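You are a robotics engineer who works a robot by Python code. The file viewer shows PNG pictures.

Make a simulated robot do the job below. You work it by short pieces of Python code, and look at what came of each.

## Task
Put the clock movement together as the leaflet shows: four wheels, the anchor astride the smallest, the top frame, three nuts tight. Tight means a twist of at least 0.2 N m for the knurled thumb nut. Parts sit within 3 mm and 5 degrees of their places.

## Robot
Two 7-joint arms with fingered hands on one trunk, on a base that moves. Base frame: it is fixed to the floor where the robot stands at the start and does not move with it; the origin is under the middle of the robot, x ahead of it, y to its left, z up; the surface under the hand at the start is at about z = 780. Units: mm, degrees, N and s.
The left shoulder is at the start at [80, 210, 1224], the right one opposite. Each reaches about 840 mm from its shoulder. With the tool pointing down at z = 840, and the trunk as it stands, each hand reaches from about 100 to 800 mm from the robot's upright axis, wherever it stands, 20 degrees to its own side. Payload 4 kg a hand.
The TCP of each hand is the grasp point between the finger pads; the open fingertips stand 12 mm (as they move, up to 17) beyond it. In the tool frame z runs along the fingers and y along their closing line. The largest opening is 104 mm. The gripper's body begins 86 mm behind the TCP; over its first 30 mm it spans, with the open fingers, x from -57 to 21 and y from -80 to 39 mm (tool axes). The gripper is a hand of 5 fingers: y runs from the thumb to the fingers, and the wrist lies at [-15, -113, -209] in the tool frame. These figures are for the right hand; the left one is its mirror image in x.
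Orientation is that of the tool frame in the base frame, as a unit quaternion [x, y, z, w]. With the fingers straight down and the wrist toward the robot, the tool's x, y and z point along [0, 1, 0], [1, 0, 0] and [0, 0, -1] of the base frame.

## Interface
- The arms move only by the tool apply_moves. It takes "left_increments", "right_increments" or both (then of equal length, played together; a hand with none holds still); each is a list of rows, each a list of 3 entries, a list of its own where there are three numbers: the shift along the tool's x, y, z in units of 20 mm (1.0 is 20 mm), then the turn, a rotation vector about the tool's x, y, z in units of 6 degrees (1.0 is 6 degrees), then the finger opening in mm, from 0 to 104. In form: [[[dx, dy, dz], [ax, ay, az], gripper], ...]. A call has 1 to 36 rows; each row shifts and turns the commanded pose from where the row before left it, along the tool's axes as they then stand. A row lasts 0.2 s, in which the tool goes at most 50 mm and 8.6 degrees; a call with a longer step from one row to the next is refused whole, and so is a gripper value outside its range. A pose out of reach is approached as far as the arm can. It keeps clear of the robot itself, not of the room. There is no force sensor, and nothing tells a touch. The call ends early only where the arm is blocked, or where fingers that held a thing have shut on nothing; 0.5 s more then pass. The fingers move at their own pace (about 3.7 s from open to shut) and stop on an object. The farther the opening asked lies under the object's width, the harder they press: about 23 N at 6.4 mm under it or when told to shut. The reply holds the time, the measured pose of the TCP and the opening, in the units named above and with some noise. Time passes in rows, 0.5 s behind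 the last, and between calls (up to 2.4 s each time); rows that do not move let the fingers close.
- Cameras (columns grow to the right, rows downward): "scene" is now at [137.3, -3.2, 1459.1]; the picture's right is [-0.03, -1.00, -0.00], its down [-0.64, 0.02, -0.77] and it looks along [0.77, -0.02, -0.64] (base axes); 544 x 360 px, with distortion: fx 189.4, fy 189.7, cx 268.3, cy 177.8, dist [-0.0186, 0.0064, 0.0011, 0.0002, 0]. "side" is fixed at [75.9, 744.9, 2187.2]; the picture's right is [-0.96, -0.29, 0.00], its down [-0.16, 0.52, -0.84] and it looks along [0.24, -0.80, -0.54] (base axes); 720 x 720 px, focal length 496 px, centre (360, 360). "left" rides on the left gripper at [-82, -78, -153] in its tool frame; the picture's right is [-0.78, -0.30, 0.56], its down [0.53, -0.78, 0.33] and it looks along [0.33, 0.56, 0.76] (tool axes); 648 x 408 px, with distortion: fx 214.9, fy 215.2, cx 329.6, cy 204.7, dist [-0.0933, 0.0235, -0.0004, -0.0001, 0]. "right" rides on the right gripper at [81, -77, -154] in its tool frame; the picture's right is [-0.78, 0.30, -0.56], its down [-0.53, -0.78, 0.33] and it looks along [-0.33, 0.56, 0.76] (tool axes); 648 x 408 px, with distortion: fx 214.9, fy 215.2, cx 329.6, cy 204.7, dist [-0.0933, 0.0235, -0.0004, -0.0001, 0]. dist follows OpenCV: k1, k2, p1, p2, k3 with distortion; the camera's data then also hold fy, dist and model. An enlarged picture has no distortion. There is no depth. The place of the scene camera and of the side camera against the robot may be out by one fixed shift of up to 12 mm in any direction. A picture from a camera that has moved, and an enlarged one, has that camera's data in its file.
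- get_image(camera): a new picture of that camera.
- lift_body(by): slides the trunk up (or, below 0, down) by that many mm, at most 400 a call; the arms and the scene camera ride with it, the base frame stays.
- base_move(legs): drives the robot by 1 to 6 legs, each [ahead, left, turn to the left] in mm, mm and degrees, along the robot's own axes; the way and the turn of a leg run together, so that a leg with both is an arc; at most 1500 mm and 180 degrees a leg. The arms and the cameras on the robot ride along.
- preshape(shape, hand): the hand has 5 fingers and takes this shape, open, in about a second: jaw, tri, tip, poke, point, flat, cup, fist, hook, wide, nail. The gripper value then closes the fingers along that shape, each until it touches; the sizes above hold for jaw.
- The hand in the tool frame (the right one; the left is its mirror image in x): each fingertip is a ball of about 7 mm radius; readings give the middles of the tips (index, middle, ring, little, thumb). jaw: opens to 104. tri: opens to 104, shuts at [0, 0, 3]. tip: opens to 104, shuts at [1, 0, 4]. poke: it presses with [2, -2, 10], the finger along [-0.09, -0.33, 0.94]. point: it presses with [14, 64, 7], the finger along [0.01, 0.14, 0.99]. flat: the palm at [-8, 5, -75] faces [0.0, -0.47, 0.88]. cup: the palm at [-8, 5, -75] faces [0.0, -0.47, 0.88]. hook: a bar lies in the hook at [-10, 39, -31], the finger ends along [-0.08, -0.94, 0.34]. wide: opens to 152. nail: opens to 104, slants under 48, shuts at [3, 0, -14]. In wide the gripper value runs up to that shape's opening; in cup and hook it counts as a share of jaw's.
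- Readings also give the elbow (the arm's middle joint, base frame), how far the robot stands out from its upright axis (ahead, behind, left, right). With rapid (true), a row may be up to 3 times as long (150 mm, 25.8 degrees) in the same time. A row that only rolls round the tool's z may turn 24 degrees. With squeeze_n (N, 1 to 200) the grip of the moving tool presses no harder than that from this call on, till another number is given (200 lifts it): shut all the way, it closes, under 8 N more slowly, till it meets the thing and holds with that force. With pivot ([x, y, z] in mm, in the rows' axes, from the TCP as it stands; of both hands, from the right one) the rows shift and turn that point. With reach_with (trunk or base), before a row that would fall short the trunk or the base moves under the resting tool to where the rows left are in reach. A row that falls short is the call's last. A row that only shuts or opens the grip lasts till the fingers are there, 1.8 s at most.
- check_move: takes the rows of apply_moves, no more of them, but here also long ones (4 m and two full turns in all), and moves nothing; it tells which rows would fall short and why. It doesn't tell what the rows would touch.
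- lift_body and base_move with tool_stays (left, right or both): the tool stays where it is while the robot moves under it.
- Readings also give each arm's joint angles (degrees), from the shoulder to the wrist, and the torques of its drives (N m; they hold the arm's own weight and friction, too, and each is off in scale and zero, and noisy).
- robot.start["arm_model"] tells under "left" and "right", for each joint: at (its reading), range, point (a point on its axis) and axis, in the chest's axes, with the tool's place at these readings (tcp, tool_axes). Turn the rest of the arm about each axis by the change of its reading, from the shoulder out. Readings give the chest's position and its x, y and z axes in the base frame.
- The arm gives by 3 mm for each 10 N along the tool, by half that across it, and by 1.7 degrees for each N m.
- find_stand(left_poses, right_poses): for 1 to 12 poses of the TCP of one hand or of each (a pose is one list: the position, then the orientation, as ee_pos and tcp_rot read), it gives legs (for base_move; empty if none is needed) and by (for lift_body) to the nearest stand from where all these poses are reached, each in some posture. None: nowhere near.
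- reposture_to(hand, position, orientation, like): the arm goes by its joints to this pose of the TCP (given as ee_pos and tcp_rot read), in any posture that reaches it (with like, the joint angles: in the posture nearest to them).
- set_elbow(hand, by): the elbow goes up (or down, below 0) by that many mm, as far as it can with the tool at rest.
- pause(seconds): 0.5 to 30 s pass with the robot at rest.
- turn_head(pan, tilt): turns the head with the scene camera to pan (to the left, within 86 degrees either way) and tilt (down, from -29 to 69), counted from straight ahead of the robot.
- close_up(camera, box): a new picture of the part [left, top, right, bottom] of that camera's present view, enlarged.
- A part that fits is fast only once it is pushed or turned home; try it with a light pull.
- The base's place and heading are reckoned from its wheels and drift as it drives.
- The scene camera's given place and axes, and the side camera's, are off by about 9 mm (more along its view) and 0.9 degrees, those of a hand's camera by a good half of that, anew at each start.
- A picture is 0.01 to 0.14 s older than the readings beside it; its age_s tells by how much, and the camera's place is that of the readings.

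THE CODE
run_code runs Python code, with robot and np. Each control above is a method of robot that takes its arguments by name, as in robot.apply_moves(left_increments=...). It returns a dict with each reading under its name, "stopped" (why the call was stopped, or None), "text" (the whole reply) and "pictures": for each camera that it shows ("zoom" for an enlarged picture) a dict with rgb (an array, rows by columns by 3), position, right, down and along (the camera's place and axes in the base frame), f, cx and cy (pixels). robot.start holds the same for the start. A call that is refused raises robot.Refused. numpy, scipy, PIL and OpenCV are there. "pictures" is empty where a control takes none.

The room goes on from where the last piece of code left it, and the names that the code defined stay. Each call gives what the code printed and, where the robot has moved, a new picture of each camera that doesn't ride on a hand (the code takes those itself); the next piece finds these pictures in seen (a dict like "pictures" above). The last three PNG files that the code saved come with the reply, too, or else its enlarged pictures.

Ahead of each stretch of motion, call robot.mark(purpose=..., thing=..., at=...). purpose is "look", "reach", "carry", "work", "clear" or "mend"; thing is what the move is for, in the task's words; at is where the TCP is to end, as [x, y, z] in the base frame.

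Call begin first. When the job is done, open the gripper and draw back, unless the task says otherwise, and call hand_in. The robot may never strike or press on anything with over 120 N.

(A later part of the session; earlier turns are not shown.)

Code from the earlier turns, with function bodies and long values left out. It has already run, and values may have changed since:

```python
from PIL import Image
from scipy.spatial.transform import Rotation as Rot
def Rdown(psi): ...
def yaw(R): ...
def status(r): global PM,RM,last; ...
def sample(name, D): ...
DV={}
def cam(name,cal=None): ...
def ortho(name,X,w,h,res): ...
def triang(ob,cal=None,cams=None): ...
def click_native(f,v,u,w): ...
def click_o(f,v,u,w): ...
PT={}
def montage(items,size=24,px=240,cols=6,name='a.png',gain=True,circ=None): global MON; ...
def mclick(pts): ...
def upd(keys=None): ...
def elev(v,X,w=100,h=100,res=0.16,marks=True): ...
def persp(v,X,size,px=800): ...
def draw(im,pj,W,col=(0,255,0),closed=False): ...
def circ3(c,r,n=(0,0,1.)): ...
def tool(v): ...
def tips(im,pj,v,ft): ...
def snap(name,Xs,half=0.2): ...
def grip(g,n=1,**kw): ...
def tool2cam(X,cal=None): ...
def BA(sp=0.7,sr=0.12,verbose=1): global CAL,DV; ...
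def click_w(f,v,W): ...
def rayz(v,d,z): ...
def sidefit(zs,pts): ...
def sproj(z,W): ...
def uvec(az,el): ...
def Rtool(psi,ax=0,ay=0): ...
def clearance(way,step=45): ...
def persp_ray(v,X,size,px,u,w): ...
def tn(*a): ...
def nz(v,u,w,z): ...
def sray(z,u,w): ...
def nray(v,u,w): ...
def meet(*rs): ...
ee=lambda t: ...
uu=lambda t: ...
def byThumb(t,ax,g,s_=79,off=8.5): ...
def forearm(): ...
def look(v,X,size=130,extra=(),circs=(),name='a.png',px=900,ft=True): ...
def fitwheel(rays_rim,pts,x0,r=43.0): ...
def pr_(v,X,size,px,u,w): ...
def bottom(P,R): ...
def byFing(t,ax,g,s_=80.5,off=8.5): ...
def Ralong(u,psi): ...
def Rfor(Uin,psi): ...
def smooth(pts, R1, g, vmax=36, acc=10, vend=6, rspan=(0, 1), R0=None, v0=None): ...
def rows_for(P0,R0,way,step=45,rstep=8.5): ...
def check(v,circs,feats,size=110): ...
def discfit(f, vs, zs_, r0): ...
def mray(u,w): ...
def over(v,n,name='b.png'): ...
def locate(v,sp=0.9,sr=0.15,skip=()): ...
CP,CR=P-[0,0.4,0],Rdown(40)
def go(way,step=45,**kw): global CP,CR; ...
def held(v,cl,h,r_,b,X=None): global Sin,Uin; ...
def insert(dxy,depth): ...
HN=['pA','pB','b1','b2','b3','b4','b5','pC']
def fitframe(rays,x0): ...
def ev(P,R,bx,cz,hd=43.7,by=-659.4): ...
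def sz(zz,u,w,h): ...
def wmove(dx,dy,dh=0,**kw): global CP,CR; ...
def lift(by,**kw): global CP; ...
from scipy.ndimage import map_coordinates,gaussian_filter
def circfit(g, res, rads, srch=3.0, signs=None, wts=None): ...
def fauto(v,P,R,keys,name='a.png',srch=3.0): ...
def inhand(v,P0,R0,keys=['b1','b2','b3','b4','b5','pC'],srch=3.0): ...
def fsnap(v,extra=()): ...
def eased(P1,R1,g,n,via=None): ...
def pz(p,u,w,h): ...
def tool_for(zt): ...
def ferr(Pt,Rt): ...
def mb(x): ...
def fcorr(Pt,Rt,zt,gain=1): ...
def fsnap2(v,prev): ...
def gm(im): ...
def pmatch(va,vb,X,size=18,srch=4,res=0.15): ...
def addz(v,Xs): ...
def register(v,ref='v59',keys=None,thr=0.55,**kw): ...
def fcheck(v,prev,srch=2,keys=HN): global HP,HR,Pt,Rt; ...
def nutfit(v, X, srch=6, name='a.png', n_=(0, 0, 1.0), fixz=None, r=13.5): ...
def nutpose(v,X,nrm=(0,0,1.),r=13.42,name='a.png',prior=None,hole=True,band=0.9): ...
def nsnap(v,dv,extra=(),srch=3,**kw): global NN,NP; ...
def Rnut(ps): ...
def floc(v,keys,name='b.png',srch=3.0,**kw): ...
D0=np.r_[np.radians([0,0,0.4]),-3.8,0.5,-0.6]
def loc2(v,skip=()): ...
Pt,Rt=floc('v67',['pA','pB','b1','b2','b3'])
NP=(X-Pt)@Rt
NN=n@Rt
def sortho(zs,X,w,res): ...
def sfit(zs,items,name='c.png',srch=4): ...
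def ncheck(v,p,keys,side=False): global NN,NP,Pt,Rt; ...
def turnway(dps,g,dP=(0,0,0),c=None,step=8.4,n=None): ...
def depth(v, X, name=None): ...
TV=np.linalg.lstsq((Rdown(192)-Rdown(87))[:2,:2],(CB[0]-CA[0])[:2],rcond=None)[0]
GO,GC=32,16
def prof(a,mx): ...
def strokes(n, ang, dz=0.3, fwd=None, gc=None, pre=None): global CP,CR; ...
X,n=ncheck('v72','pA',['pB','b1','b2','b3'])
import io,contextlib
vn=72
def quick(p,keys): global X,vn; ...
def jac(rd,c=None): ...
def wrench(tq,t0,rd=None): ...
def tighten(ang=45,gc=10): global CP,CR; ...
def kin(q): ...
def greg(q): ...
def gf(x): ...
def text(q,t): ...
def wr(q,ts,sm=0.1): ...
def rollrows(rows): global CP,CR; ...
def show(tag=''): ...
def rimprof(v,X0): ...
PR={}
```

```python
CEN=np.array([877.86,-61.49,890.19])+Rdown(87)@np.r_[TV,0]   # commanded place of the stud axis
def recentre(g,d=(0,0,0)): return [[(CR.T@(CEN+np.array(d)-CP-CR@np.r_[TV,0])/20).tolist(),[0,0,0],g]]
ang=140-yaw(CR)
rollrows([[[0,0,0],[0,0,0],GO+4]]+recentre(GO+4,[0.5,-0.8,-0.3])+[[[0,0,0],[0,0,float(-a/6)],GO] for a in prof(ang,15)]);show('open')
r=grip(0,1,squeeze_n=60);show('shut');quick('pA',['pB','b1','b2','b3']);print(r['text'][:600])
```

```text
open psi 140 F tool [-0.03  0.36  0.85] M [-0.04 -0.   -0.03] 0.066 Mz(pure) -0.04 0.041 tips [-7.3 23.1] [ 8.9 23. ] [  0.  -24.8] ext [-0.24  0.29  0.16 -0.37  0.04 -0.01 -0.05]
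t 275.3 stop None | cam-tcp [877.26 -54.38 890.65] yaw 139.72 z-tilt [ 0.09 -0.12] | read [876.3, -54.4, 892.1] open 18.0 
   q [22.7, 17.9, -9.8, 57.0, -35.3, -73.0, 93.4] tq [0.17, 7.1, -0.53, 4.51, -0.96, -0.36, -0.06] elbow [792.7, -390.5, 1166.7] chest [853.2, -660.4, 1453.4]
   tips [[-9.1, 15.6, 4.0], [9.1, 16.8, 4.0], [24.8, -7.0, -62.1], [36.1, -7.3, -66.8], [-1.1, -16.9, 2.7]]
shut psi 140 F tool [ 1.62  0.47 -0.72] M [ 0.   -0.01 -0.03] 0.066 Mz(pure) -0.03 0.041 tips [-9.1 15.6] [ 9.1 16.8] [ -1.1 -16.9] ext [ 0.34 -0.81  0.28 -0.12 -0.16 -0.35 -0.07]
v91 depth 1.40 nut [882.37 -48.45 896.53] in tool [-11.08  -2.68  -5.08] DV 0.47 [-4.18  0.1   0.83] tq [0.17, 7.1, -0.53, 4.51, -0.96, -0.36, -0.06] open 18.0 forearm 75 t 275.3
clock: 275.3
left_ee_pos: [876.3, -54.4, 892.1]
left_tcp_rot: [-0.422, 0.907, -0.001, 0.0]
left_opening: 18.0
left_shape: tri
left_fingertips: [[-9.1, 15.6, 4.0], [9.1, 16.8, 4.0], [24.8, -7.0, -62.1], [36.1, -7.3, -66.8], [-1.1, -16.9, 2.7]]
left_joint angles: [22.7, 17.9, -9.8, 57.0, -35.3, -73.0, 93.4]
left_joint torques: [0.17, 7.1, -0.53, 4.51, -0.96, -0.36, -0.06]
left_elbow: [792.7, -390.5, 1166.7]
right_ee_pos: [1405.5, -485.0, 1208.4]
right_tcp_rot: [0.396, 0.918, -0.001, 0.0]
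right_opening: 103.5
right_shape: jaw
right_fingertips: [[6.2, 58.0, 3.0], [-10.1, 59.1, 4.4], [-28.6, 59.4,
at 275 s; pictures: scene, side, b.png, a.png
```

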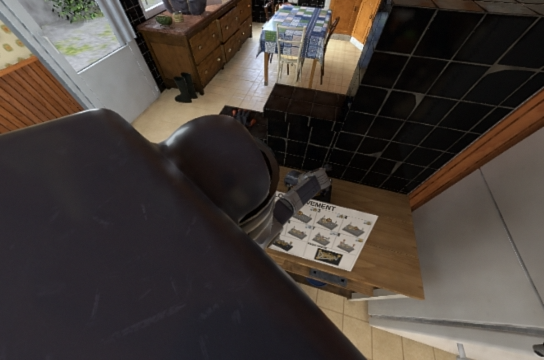

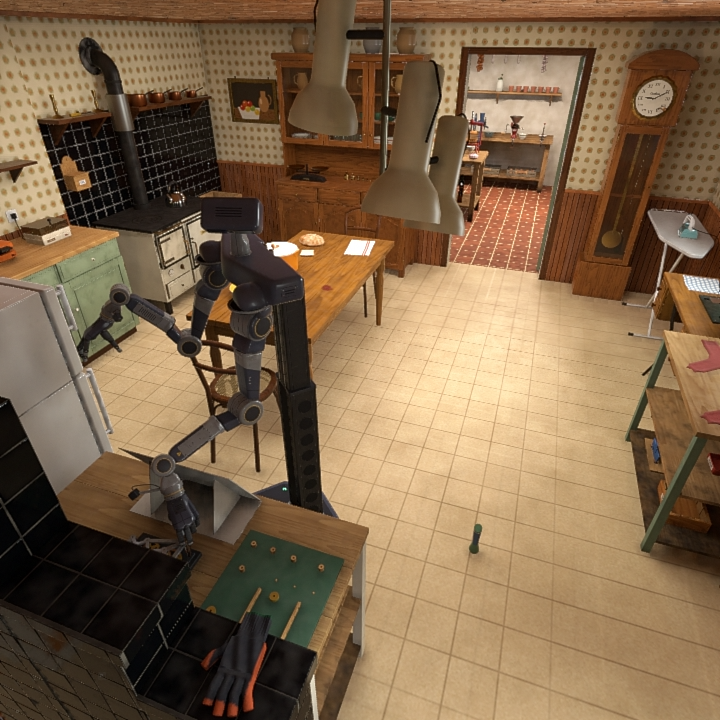

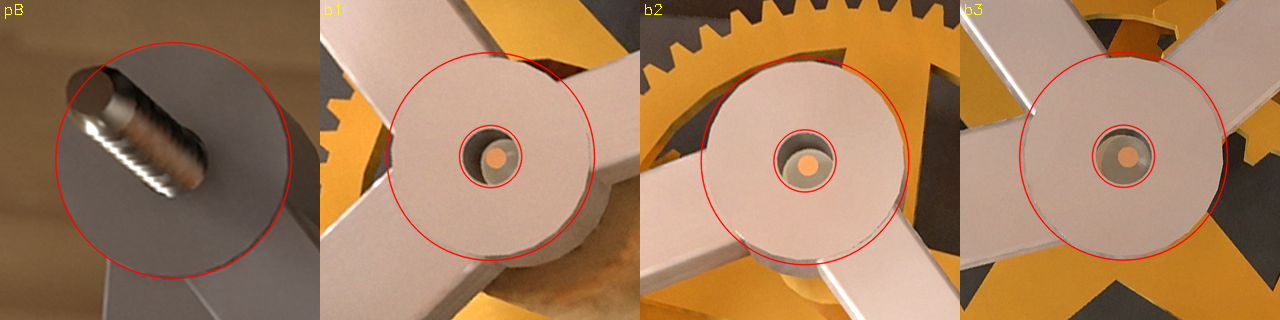

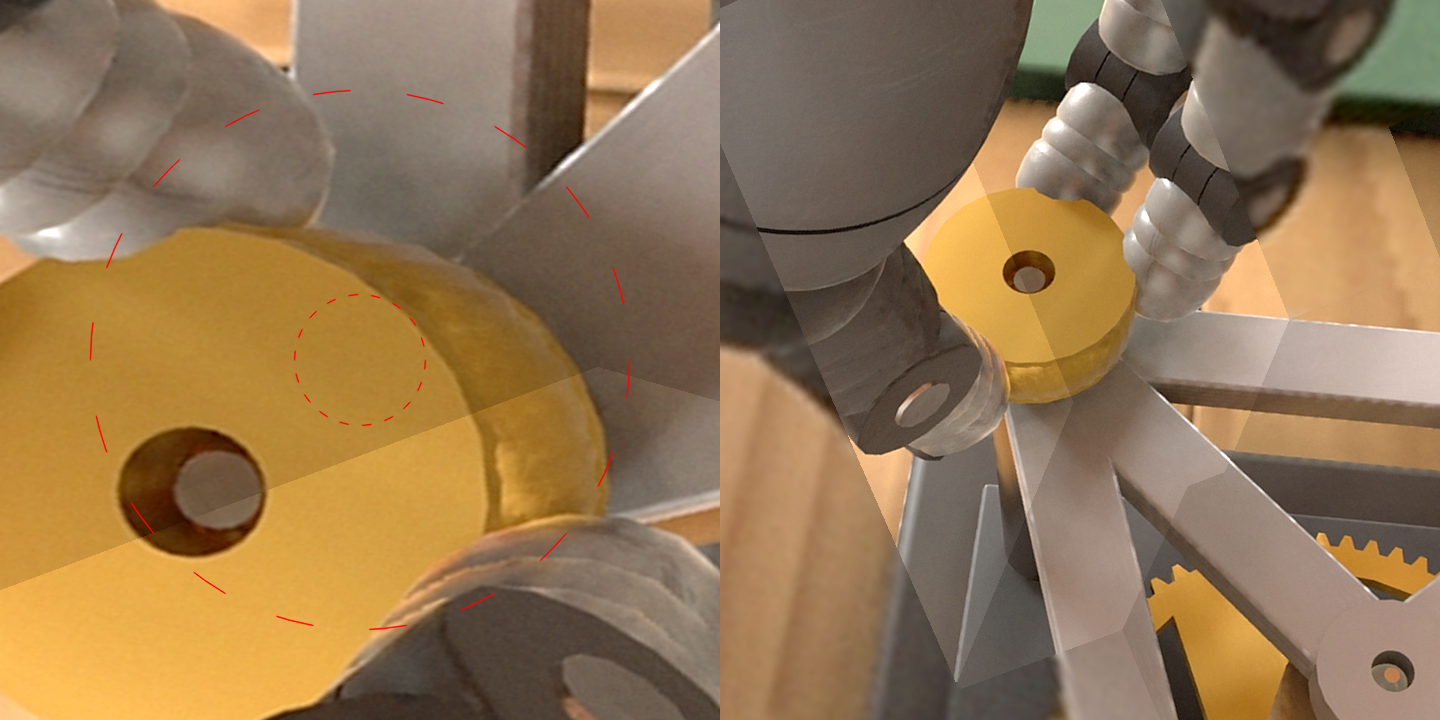

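```python
def ncheck(v,p,keys,onstud=False):
    global NP,NN,Pt,Rt
    snap(v,[PM,PT[p]+[4,0,0]]+[PT['F'+k]+[4,0,0] for k in keys]);DV[v]=D0.copy();Pt,Rt=floc(v,keys)
    W=nutfit(v,np.r_[PT[p][:2],Pt[2]+1.3] if onstud else Pt+Rt@NP,srch=4);X,n=nutpose(v,W,[0,0,1.] if onstud else Rt@NN);NP=(X-Pt)@Rt;NN=n@Rt;print('nut bottom - stud tip',X-14*n-PT[p],'tool-CP',Pt-CP)
    o=cam(v)[0];d=(X-o);t=((PT[p]-o)[:2]@d[:2])/(d[:2]@d[:2]);Y=o+t*d;print('on axis: top z %.2f lateral %.2f'%(Y[2],np.linalg.norm((Y-PT[p])[:2])))
    return X,n
def phase(v,X):
    t,r,w=rimprof(v,X);H=(r*w*np.exp(24j*t)).sum()/w.sum()*2;return np.degrees(np.angle(H))/24,abs(H)
def quick(p,keys):
    global vn,X
    vn+=1;v=f'v{vn}'
    with contextlib.redirect_stdout(io.StringIO()): X,n=ncheck(v,p,keys,True);d=depth(v,X)
    print('  ',v,'depth %.2f'%d,'phase %.1f (%.3f)'%phase(v,X),'nut',X,'in tool',NP,'DV',np.degrees(DV[v][2]).round(2),DV[v][3:],'open',last['left_opening'],'forearm',forearm(),'t',last['clock']);return d
rollrows([[[0.35/20,0,0],[0,0,a/6],0] for a in (8.5,8.5,8.5,8.5)]);show();quick('pA',['pB','b1','b2','b3'])
```

```text
psi 106 F tool [-3.93 -0.14  0.27] M [ 0.   -0.03 -0.24] 0.065 Mz(pure) -0.23 0.042 tips [-9.1 16.7] [ 8.5 13.6] [ -8.3 -16.3] ext [-1.88  0.6  -1.35  0.65  0.51  0.86 -0.05]
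   v92 depth 1.64 phase -4.5 (0.036) nut [871.91 -55.37 892.35] in tool [-3.39  1.16 -1.27] DV 0.6 [-3.92  0.38  0.18] open 17.0 forearm 65 t 276.6
at 277 s; pictures: scene, side, b.png, a.png, c.png
```

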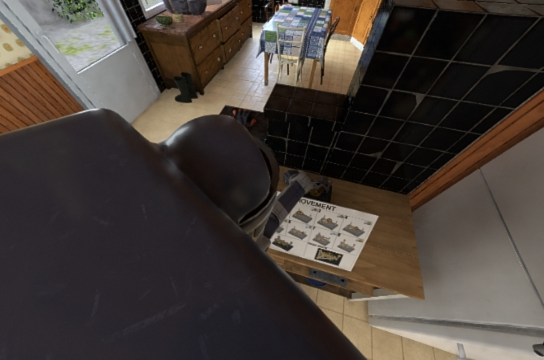

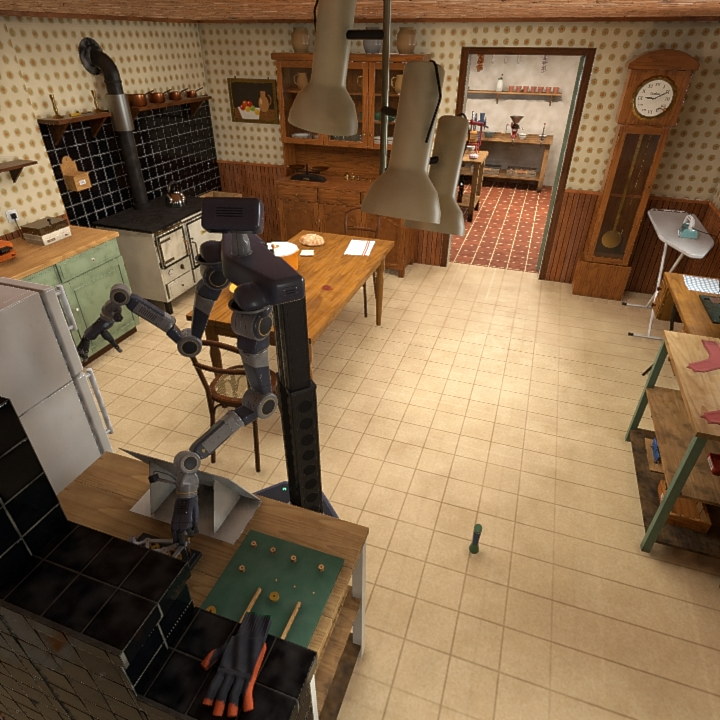

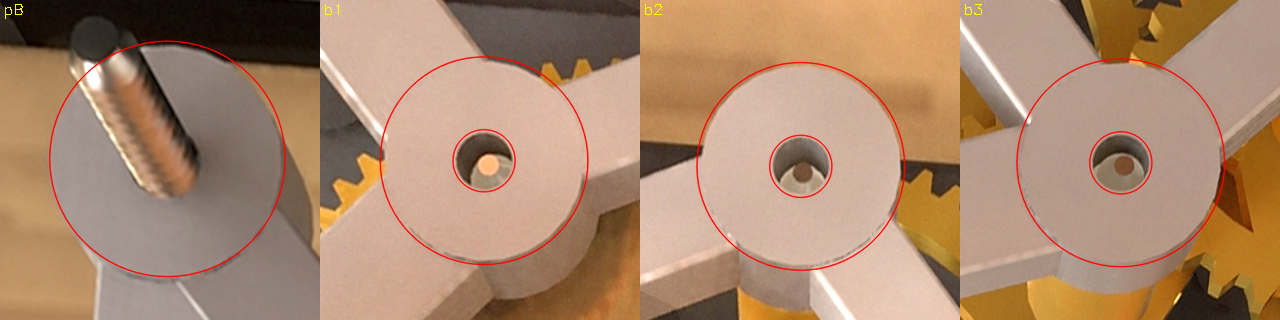

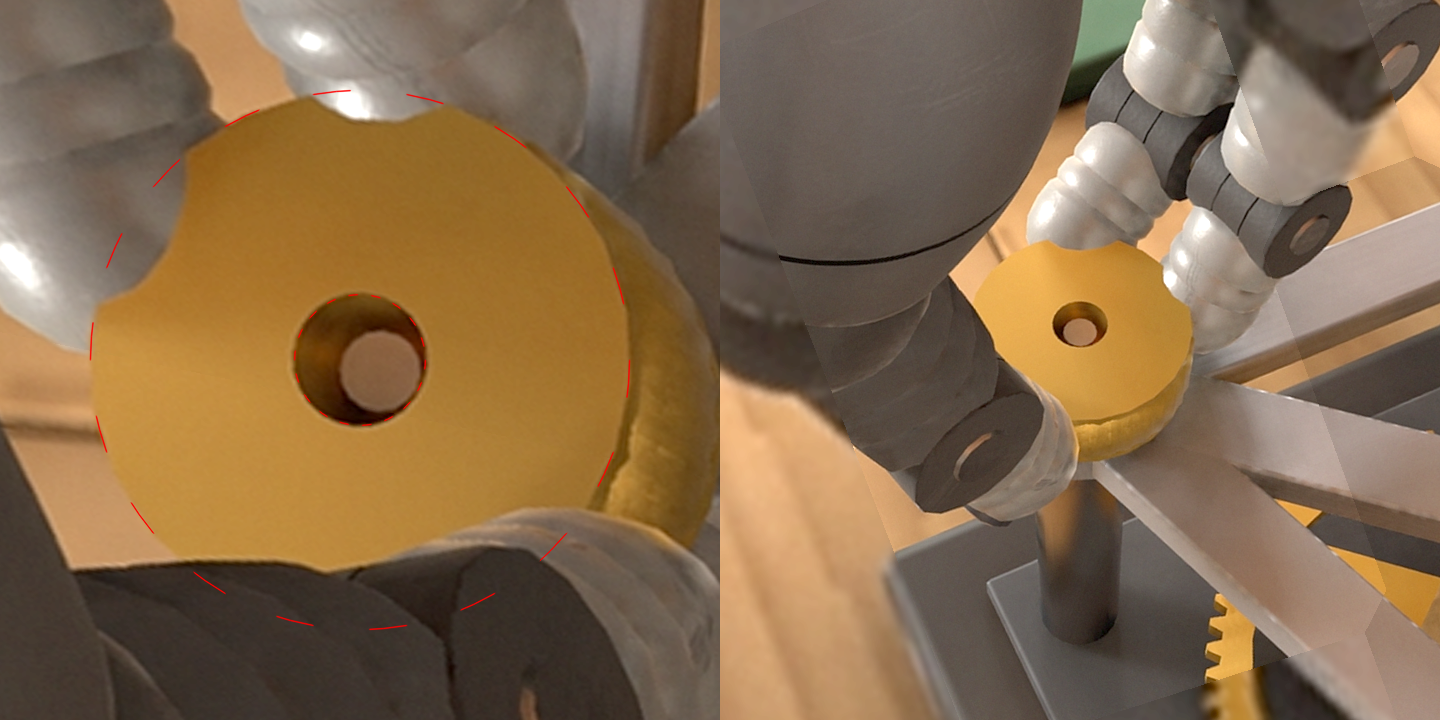

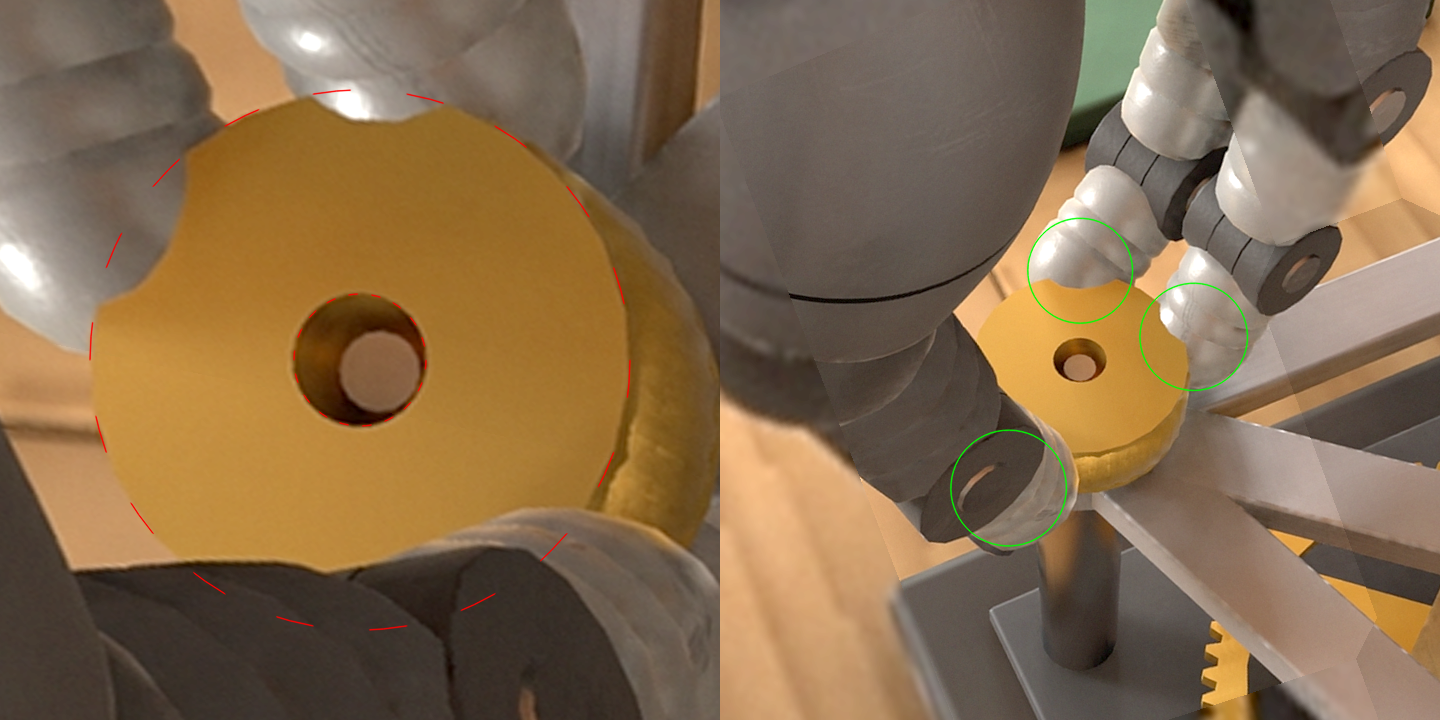

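```python
rollrows([[[0,-2/20,0],[0,0,2/6],0],[[0,-2/20,0],[0,0,7/6],0]]);show();quick('pA',['pB','b1','b2','b3'])
rollrows([[[0,-1/20,0],[0,0,3/6],0],[[0,-1/20,0],[0,0,7/6],0]]);show();quick('pA',['pB','b1','b2','b3'])
```

```text
psi 97 F tool [-5.11 -4.55 -0.89] M [-0.   -0.06 -0.33] 0.068 Mz(pure) -0.30 0.043 tips [-8.2 19.2] [ 8.6 15.2] [ -4.9 -14.8] ext [-3.07 -1.43 -2.59  0.09  1.17  0.36 -0.11]
   v93 depth 1.64 phase 3.8 (0.047) nut [871.9  -55.37 892.26] in tool [-3.47  2.99 -0.96] DV 0.54 [-3.89  0.04 -0.25] open 17.5 forearm 65 t 277.5
 psi 87 F tool [-10.53 -10.28  -0.52] M [-0.07 -0.18 -0.21] 0.072 Mz(pure) -0.09 0.044 tips [-9.3 15.2] [ 9.1 11. ] [10.   3.9] ext [-5.49 -4.66 -4.7  -1.6   2.57 -0.88  0.16]
   v94 depth 1.64 phase 1.2 (0.040) nut [872.47 -55.53 892.12] in tool [-6.15 -1.62  0.55] DV 0.05 [-4.57  2.32 -0.66] open 10.7 forearm 65 t 278.6
at 279 s; pictures: scene, side, b.png, a.png, c.png
```

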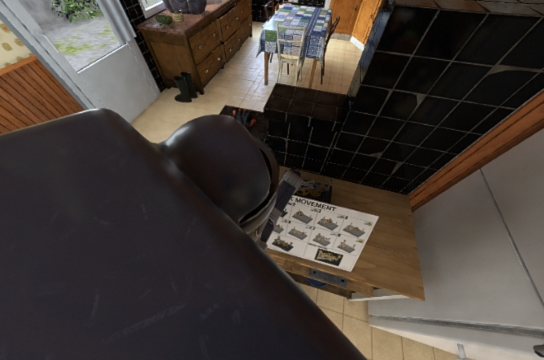

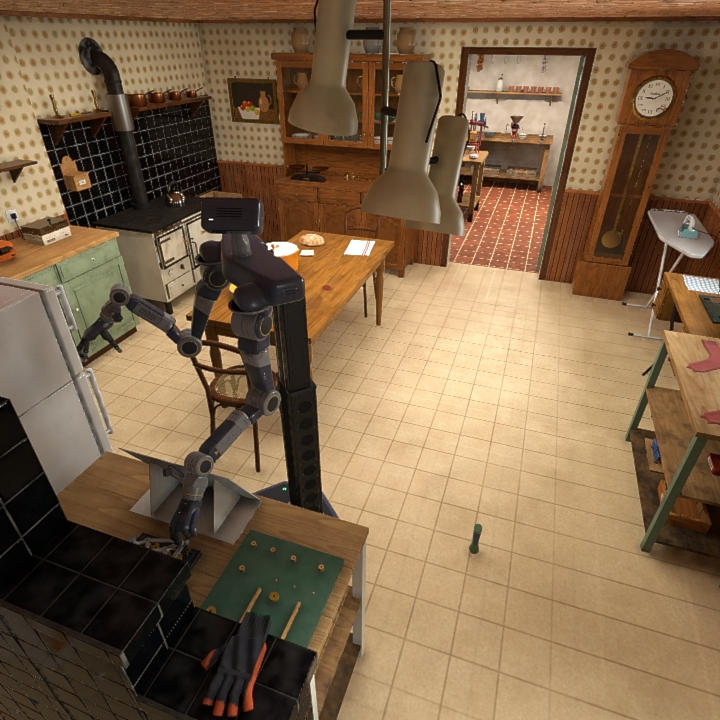

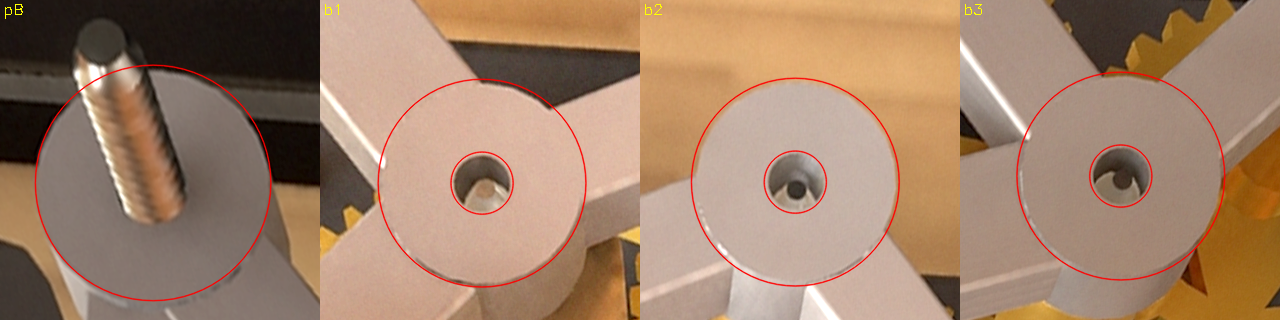

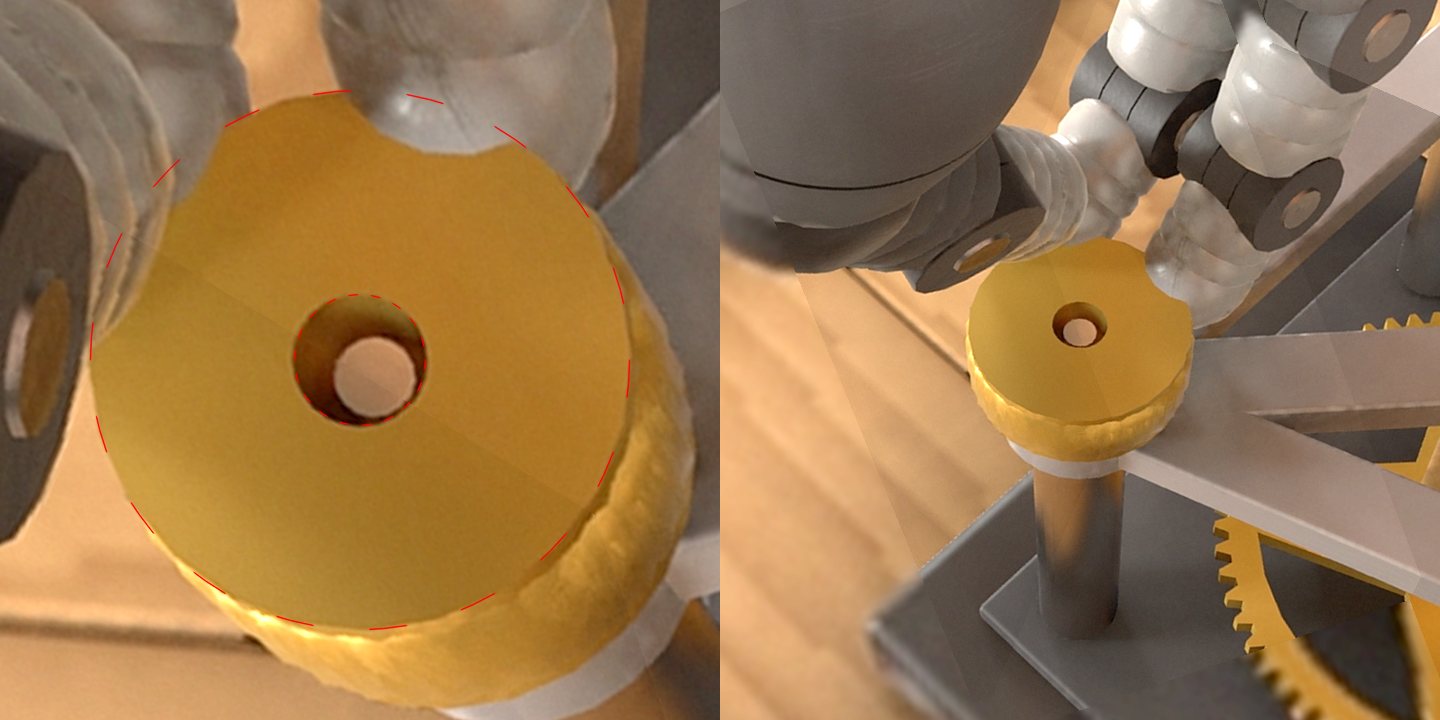

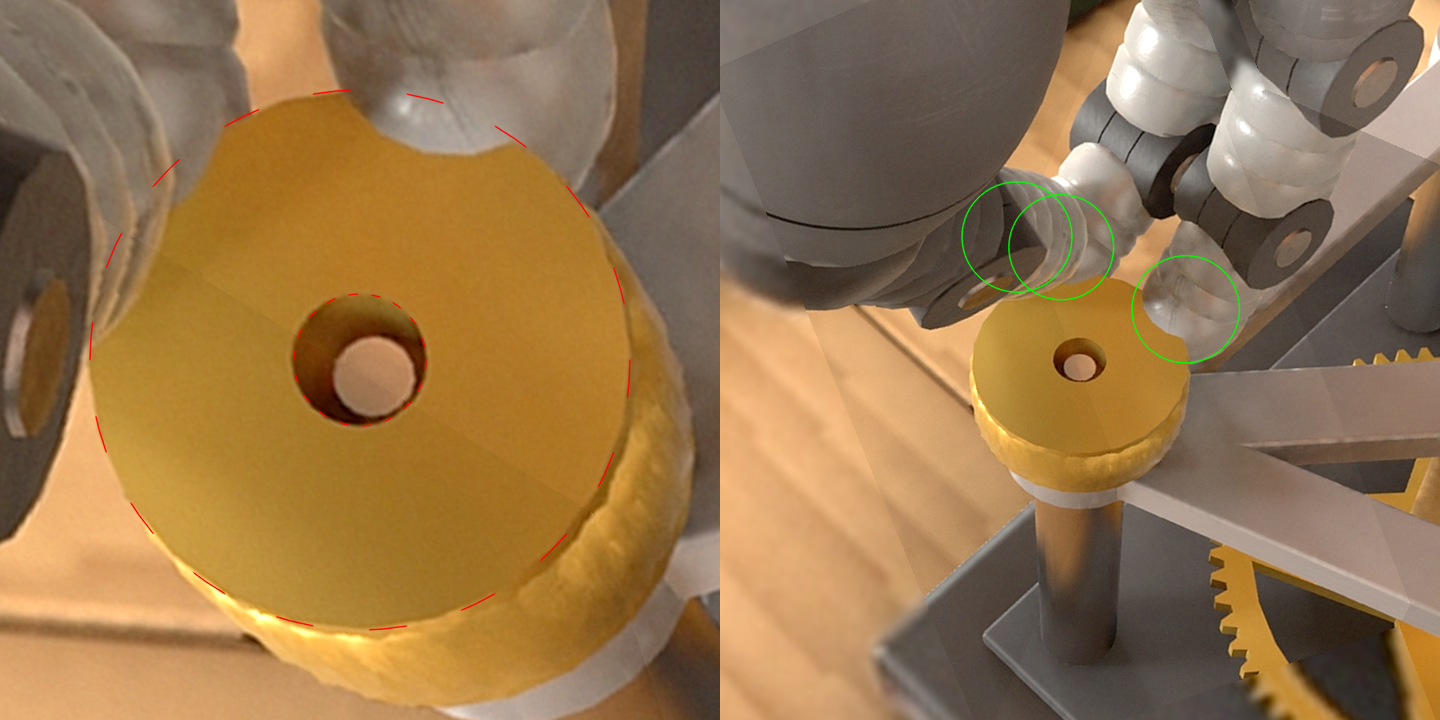

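```python
robot.mark(purpose='clear',thing='first nut',at=(CP+[0,0,30]).tolist())
go([(CP+CR@[2,2,-1],CR,36),(CP+CR@[3,4,-4],CR,36),(CP+CR@[3,5,-12],CR,36),(CP+CR@[5,6,-24],CR,36),(CP+CR@[10,8,-34],CR,36)],squeeze_n=200)
print(last['left_fingertips'],last['robot x, y, heading'])
vn+=1;v=f'v{vn}';snap(v,[PT['pA'],PT['b5']+[0,0,18],PT['qd'],PT['qb'],PT['qs'],[626,-146,807]]+[PT['F'+k]+[4,0,0] for k in HN]);DV[v]=D0.copy();Pt,Rt=floc(v,HN[1:]);print(Pt-CP)
W=nutfit(v,PT['pA']+[0,0,2]);X,n=nutpose(v,W);depth(v,X);print(phase(v,X))
def anch(v,name='c.png'):
    im=ortho(v,[1025,-12,836.3],80,80,0.1);im=np.ascontiguousarray((255*np.clip(im/np.percentile(im,99.5),0,1)**.7).astype(np.uint8));pj=lambda W:np.stack([(W[...,0]-985)*10-.5,(28-W[...,1])*10-.5],-1)
    for a in (190.8,90.8): draw(im,pj,PT['b5']+np.array([[0],[30]])*[np.cos(np.radians(a)),np.sin(np.radians(a)),0],(255,0,0))
    return im
Image.fromarray(np.hstack([anch('v59'),anch(v)])).save('c.png')
```

```text
t 280.2 stop None | cam-tcp [867.64 -54.41 924.76] yaw 87.00 z-tilt [-0.13 -0.08] | read [867.6, -52.4, 924.1] open 36.4 
   q [37.2, 3.8, -6.5, 79.1, -10.2, -47.1, 17.7] tq [0.12, 5.94, -0.55, 4.91, -0.12, 0.75, -0.03] elbow [763.7, -456.2, 1153.1] chest [853.8, -661.1, 1453.6]
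   cmd [868.92 -60.47 923.89] err [-1.28  6.06  0.87]
[[-7.9, 24.6, 4.0], [9.1, 24.9, 4.2], [24.2, -7.1, -55.7], [36.0, -7.8, -61.9], [-0.3, -25.9, 3.2]] [853.0, -668.8, 43.3]
loc v95 [ 0.05  0.08 -0.29] [-4.51  1.6   0.04] {'FpB': 0.09, 'Fb1': 0.22, 'Fb2': 0.19, 'Fb3': 0.06, 'Fb4': 0.06, 'Fb5': 0.09, 'FpC': 0.13}
[-5.58  8.19  1.09]
nut [872.2  -55.3  892.19] in tool [-9.13 -2.48 32.76]
v95 nut [872.25 -55.4  892.39] tilt [-0.03  0.42] | in tool [-9.18 -2.58 32.56] tilt [-0.25 -0.38] n 155 cost 46
v95 stud depth 1.82 lateral -0.00
(np.float64(1.4821119261780185), np.float64(0.028863518749069693))
at 280 s; pictures: scene, side, b.png, a.png, c.png
```

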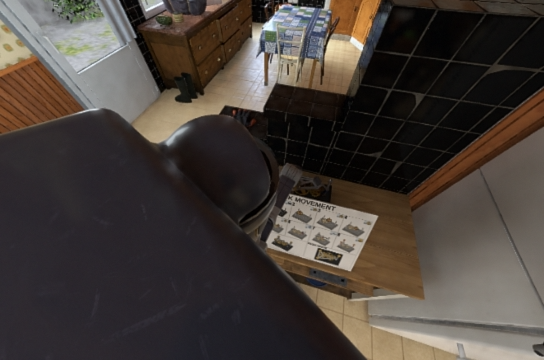

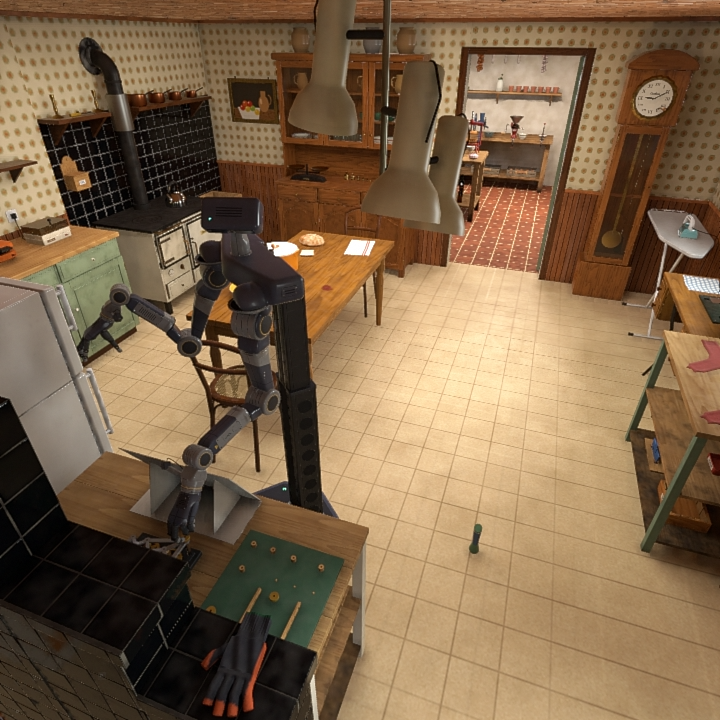

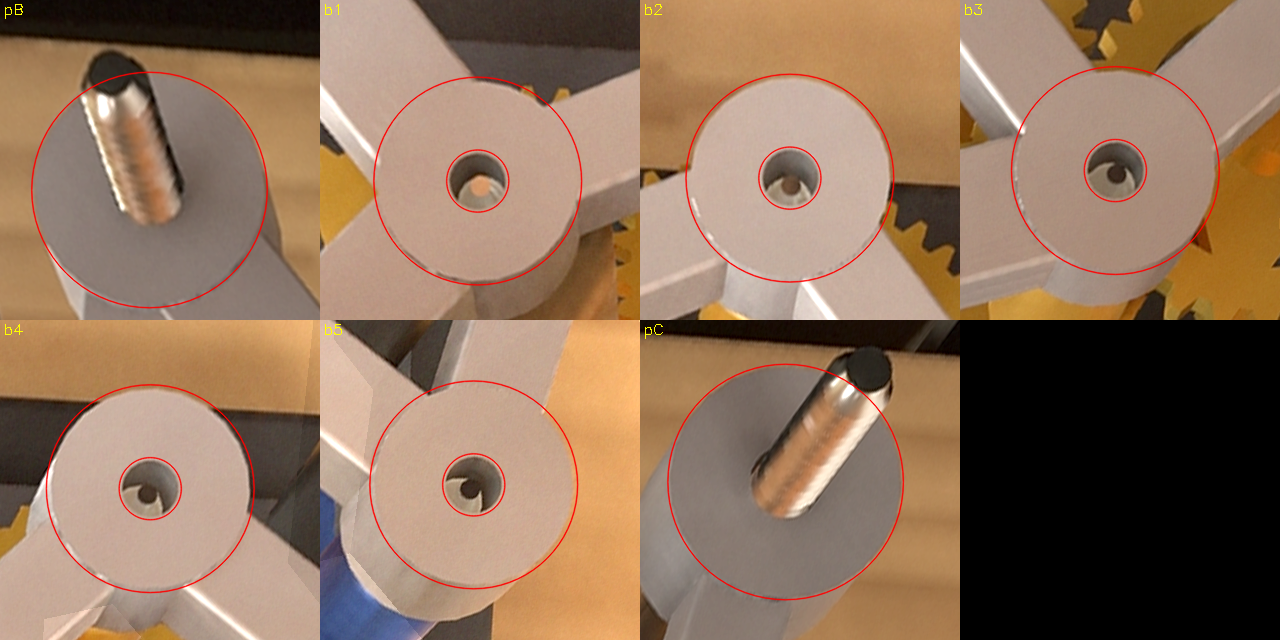

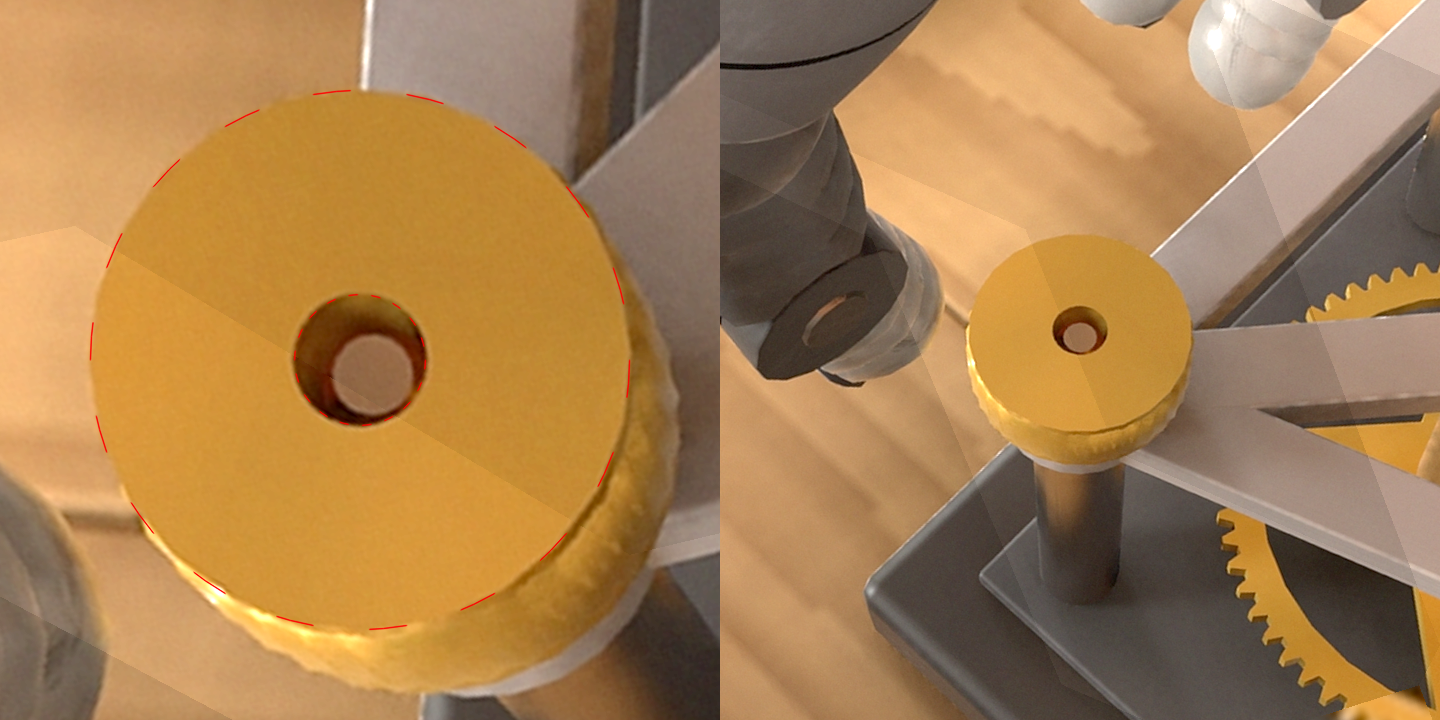

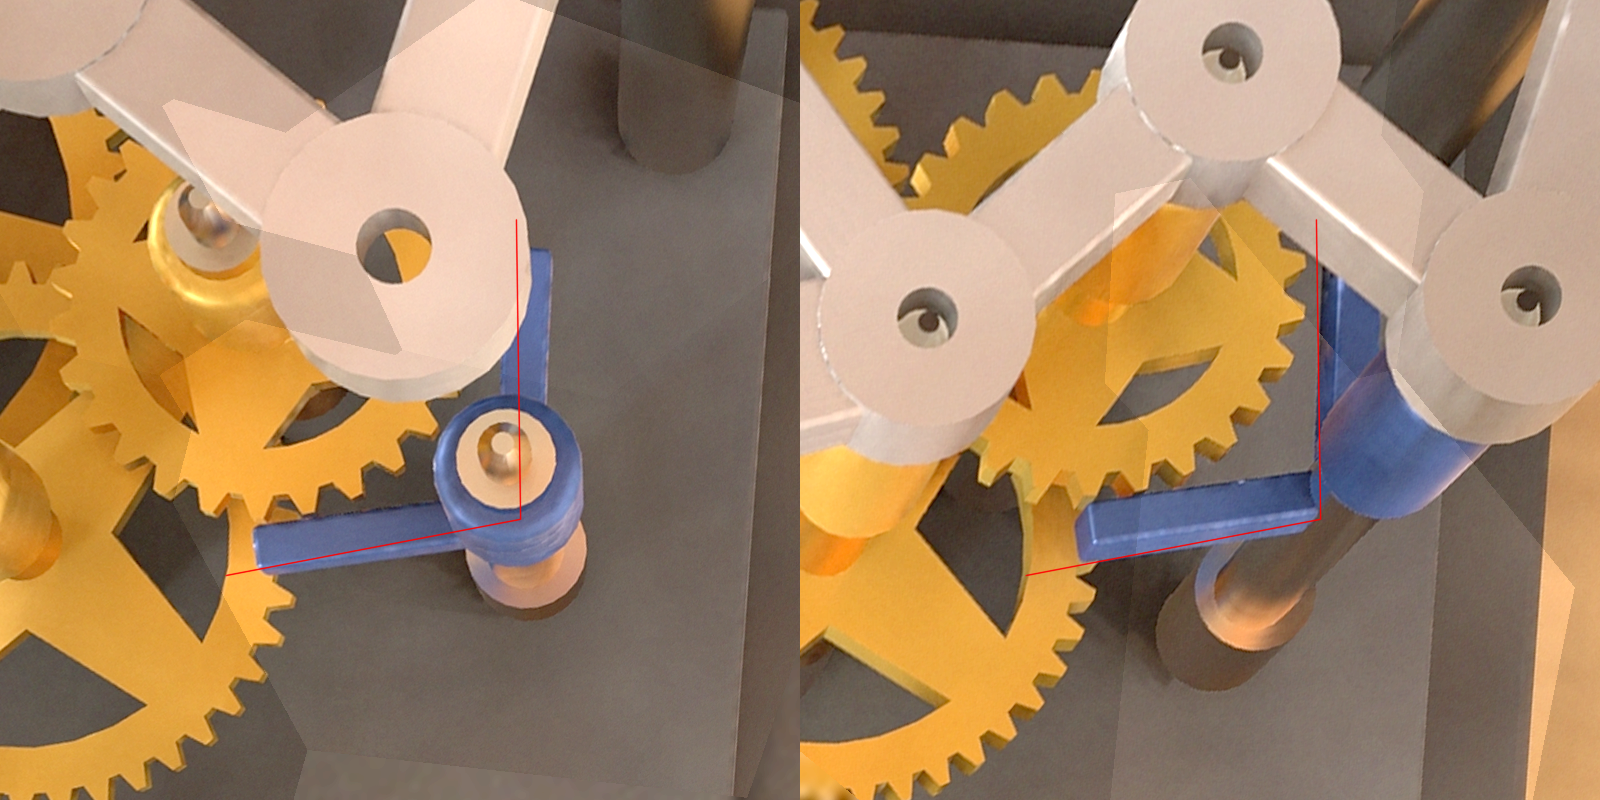

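```python
D0=np.r_[np.radians([0,0,-0.29]),-3.2,1.8,0.2]
for cz in (1453,1425,1400,1375):
    print(cz)
    for k in ('n1','n3'): print('  ',k,[(ps,)+ev(PT[k]+[4,0,-1.5],Rdown(ps),853.8,cz,43.3,-661) for ps in (60,75,90,105,120,135,150)])
    for k in ('pB','pC'): print('  ',k,[(ps,)+ev(np.r_[PT[k][:2]+[3,-2],891],Rdown(ps),853.8,cz,43.3,-661) for ps in (-15,0,15,30,60,90,120,135,150,165,180)])
```

```text
1453
   n1 [(60, 200, 25, 2), (75, 191, 10, 2), (90, 176, 0, 7), (105, 150, 0, 18), (120, 129, 0, 21), (135, 113, 0, 19), (150, 107, 0, 11)]
   n3 [(60, 127, 36, 2), (75, 112, 25, 2), (90, 101, 18, 2), (105, 95, 16, 2), (120, 96, 20, 2), (135, 104, 28, 2), (150, 113, 40, 2)]
   pB [(-15, 189, 30, 2), (0, 174, 14, 2), (15, 154, 0, 9), (30, 120, 0, 28), (60, 93, 0, 45), (90, 87, 0, 49), (120, 96, 0, 40), (135, 108, 0, 31), (150, 132, 0, 15), (165, 157, 10, 2), (180, 171, 26, 2)]
   pC [(-15, 185, 41, 2), (0, 172, 24, 2), (15, 161, 8, 2), (30, 137, 0, 14), (60, 107, 0, 29), (90, 106, 0, 24), (120, 126, 10, 2), (135, 134, 27, 2), (150, 144, 44, 2), (165, 156, 59, 2), (180, 169, 74, 2)]
1425
   n1 [(60, 201, 10, 2), (75, 184, 0, 12), (90, 160, 0, 25), (105, 140, 0, 32), (120, 120, 0, 34), (135, 103, 0, 33), (150, 92, 0, 27)]
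   n3 [(60, 121, 19, 2), (75, 109, 7, 2), (90, 96, 0, 3), (105, 82, 0, 7), (120, 89, 1, 2), (135, 96, 11, 2), (150, 108, 24, 2)]
   pB [(-15, 177, 19, 2), (0, 167, 3, 2), (15, 124, 0, 23), (30, 100, 0, 37), (60, 79, 0, 52), (90, 75, 0, 56), (120, 82, 0, 48), (135, 92, 0, 40), (150, 111, 0, 27), (165, 148, 0, 5), (180, 163, 16, 2)]
   pC [(-15, 178, 30, 2), (0, 164, 13, 2), (15, 144, 0, 10), (30, 113, 0, 27), (60, 92, 0, 38), (90, 92, 0, 34), (120, 121, 0, 5), (135, 130, 16, 2), (150, 141, 33, 2), (165, 153, 49, 2), (180, 165, 64, 2)]
1400
   n1 [(60, 195, 0, 8), (75, 169, 0, 26), (90, 152, 0, 36), (105, 135, 0, 41), (120, 116, 0, 43), (135, 98, 0, 42), (150, 84, 0, 37)]
   n3 [(60, 119, 6, 2), (75, 93, 0, 13), (90, 70, 0, 21), (105, 57, 0, 23), (120, 58, 0, 19), (135, 81, 0, 8), (150, 99, 11, 2)]
   pB [(-15, 168, 11, 2), (0, 139, 0, 14), (15, 103, 0, 32), (30, 84, 0, 44), (60, 67, 0, 58), (90, 65, 0, 61), (120, 70, 0, 54), (135, 78, 0, 46), (150, 93, 0, 35), (165, 120, 0, 19), (180, 155, 7, 2)]
   pC [(-15, 167, 21, 2), (0, 158, 4, 2), (15, 118, 0, 22), (30, 95, 0, 35), (60, 78, 0, 45), (90, 80, 0, 41), (120, 104, 0, 19), (135, 127, 7, 2), (150, 136, 24, 2), (165, 148, 41, 2), (180, 161, 56, 2)]
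1375
   n1 [(60, 177, 0, 23), (75, 161, 0, 35), (90, 147, 0, 44), (105, 132, 0, 48), (120, 114, 0, 50), (135, 95, 0, 49), (150, 80, 0, 45)]
   n3 [(60, 101, 0, 13), (75, 74, 0, 26), (90, 54, 0, 32), (105, 39, 0, 33), (120, 36, 0, 30), (135, 51, 0, 23), (150, 87, 0, 4)]
   pB [(-15, 159, 3, 2), (0, 111, 0, 24), (15, 83, 0, 39), (30, 68, 0, 49), (60, 55, 0, 63), (90, 54, 0, 66), (120, 58, 0, 59), (135, 64, 0, 51), (150, 77, 0, 41), (165, 98, 0, 28), (180, 144, 0, 4)]
   pC [(-15, 158, 13, 2), (0, 133, 0, 12), (15, 96, 0, 30), (30, 78, 0, 41), (60, 65, 0, 50), (90, 68, 0, 47), (120, 88, 0, 28), (135, 118, 0, 6), (150, 131, 16, 2), (165, 143, 33, 2), (180, 155, 49, 2)]
at 280 s; pictures: none, as the robot has not moved
```

```python
Pn=PT['n3']+[0,0,-1.3];OFFM=np.array([5.8,-3.8,0.2])
robot.mark(purpose='reach',thing='second nut',at=Pn.tolist())
way=smooth([CP,[800,5,925],Pn+OFFM+[0,0,22+53]],Rdown(86),38,vmax=36,acc=8,vend=5);print(clearance(way));go(way)
lift(-53);print(forearm())
def matlook(k):
    global vn,Pt,Rt
    vn+=1;v=f'v{vn}';snap(v,[PT[k]+[3,0,0],PM]);DV[v]=DV['v58'].copy();W=nutfit(v,PT[k]);X,n=nutpose(v,W);Pt,Rt=tool(v);return (X-Pt)@Rt
E=matlook('n3')
```

```text
10 rows; min forearm 94 min cam 77 max ik err 0 min elbow angle 31
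[(94, 77, 0, 79), (95, 86, 0, 77), (96, 99, 0, 75), (98, 116, 0, 71), (100, 137, 0, 66), (101, 156, 0, 58), (103, 171, 0, 50), (108, 184, 0, 42), (112, 192, 0, 35), (116, 197, 0, 31)]
t 282.8 stop None | cam-tcp [718.97  90.32 881.05] yaw 85.99 z-tilt [-0.1  -0.54] | read [718.2, 91.6, 881.0] open 37.4 
   q [55.4, 35.8, 1.5, 29.7, 15.0, -30.5, -24.7] tq [-0.28, 11.27, -0.69, 5.11, 0.14, 0.75, 0.05] elbow [743.1, -298.1, 1200.5] chest [852.4, -659.8, 1452.9]
   cmd [721.25  85.16 880.52] err [-2.28  5.16  0.53]
t 284.0 stop None | cam-tcp [718.82  89.47 828.42] yaw 85.96 z-tilt [-0.21 -0.39] | read [718.7, 91.2, 827.2] open 37.4 
   q [56.2, 35.7, -1.3, 29.8, 16.0, -30.3, -23.5] tq [-0.26, 12.14, -0.59, 4.62, 0.29, 0.79, -0.04] elbow [738.6, -298.0, 1143.3] chest [853.7, -661.3, 1400.3]
chest dz -52.600000000000136 CP [721.25  85.16 827.52]
78
nut [717.51  90.1  806.62] in tool [-1.46  1.27 22.03]
v96 nut [717.81  89.7  807.42] tilt [-0.22 -0.11] | in tool [-1.79  0.89 21.23] tilt [-0.38  0.51] n 147 cost 41
at 284 s; pictures: scene, side, a.png
```

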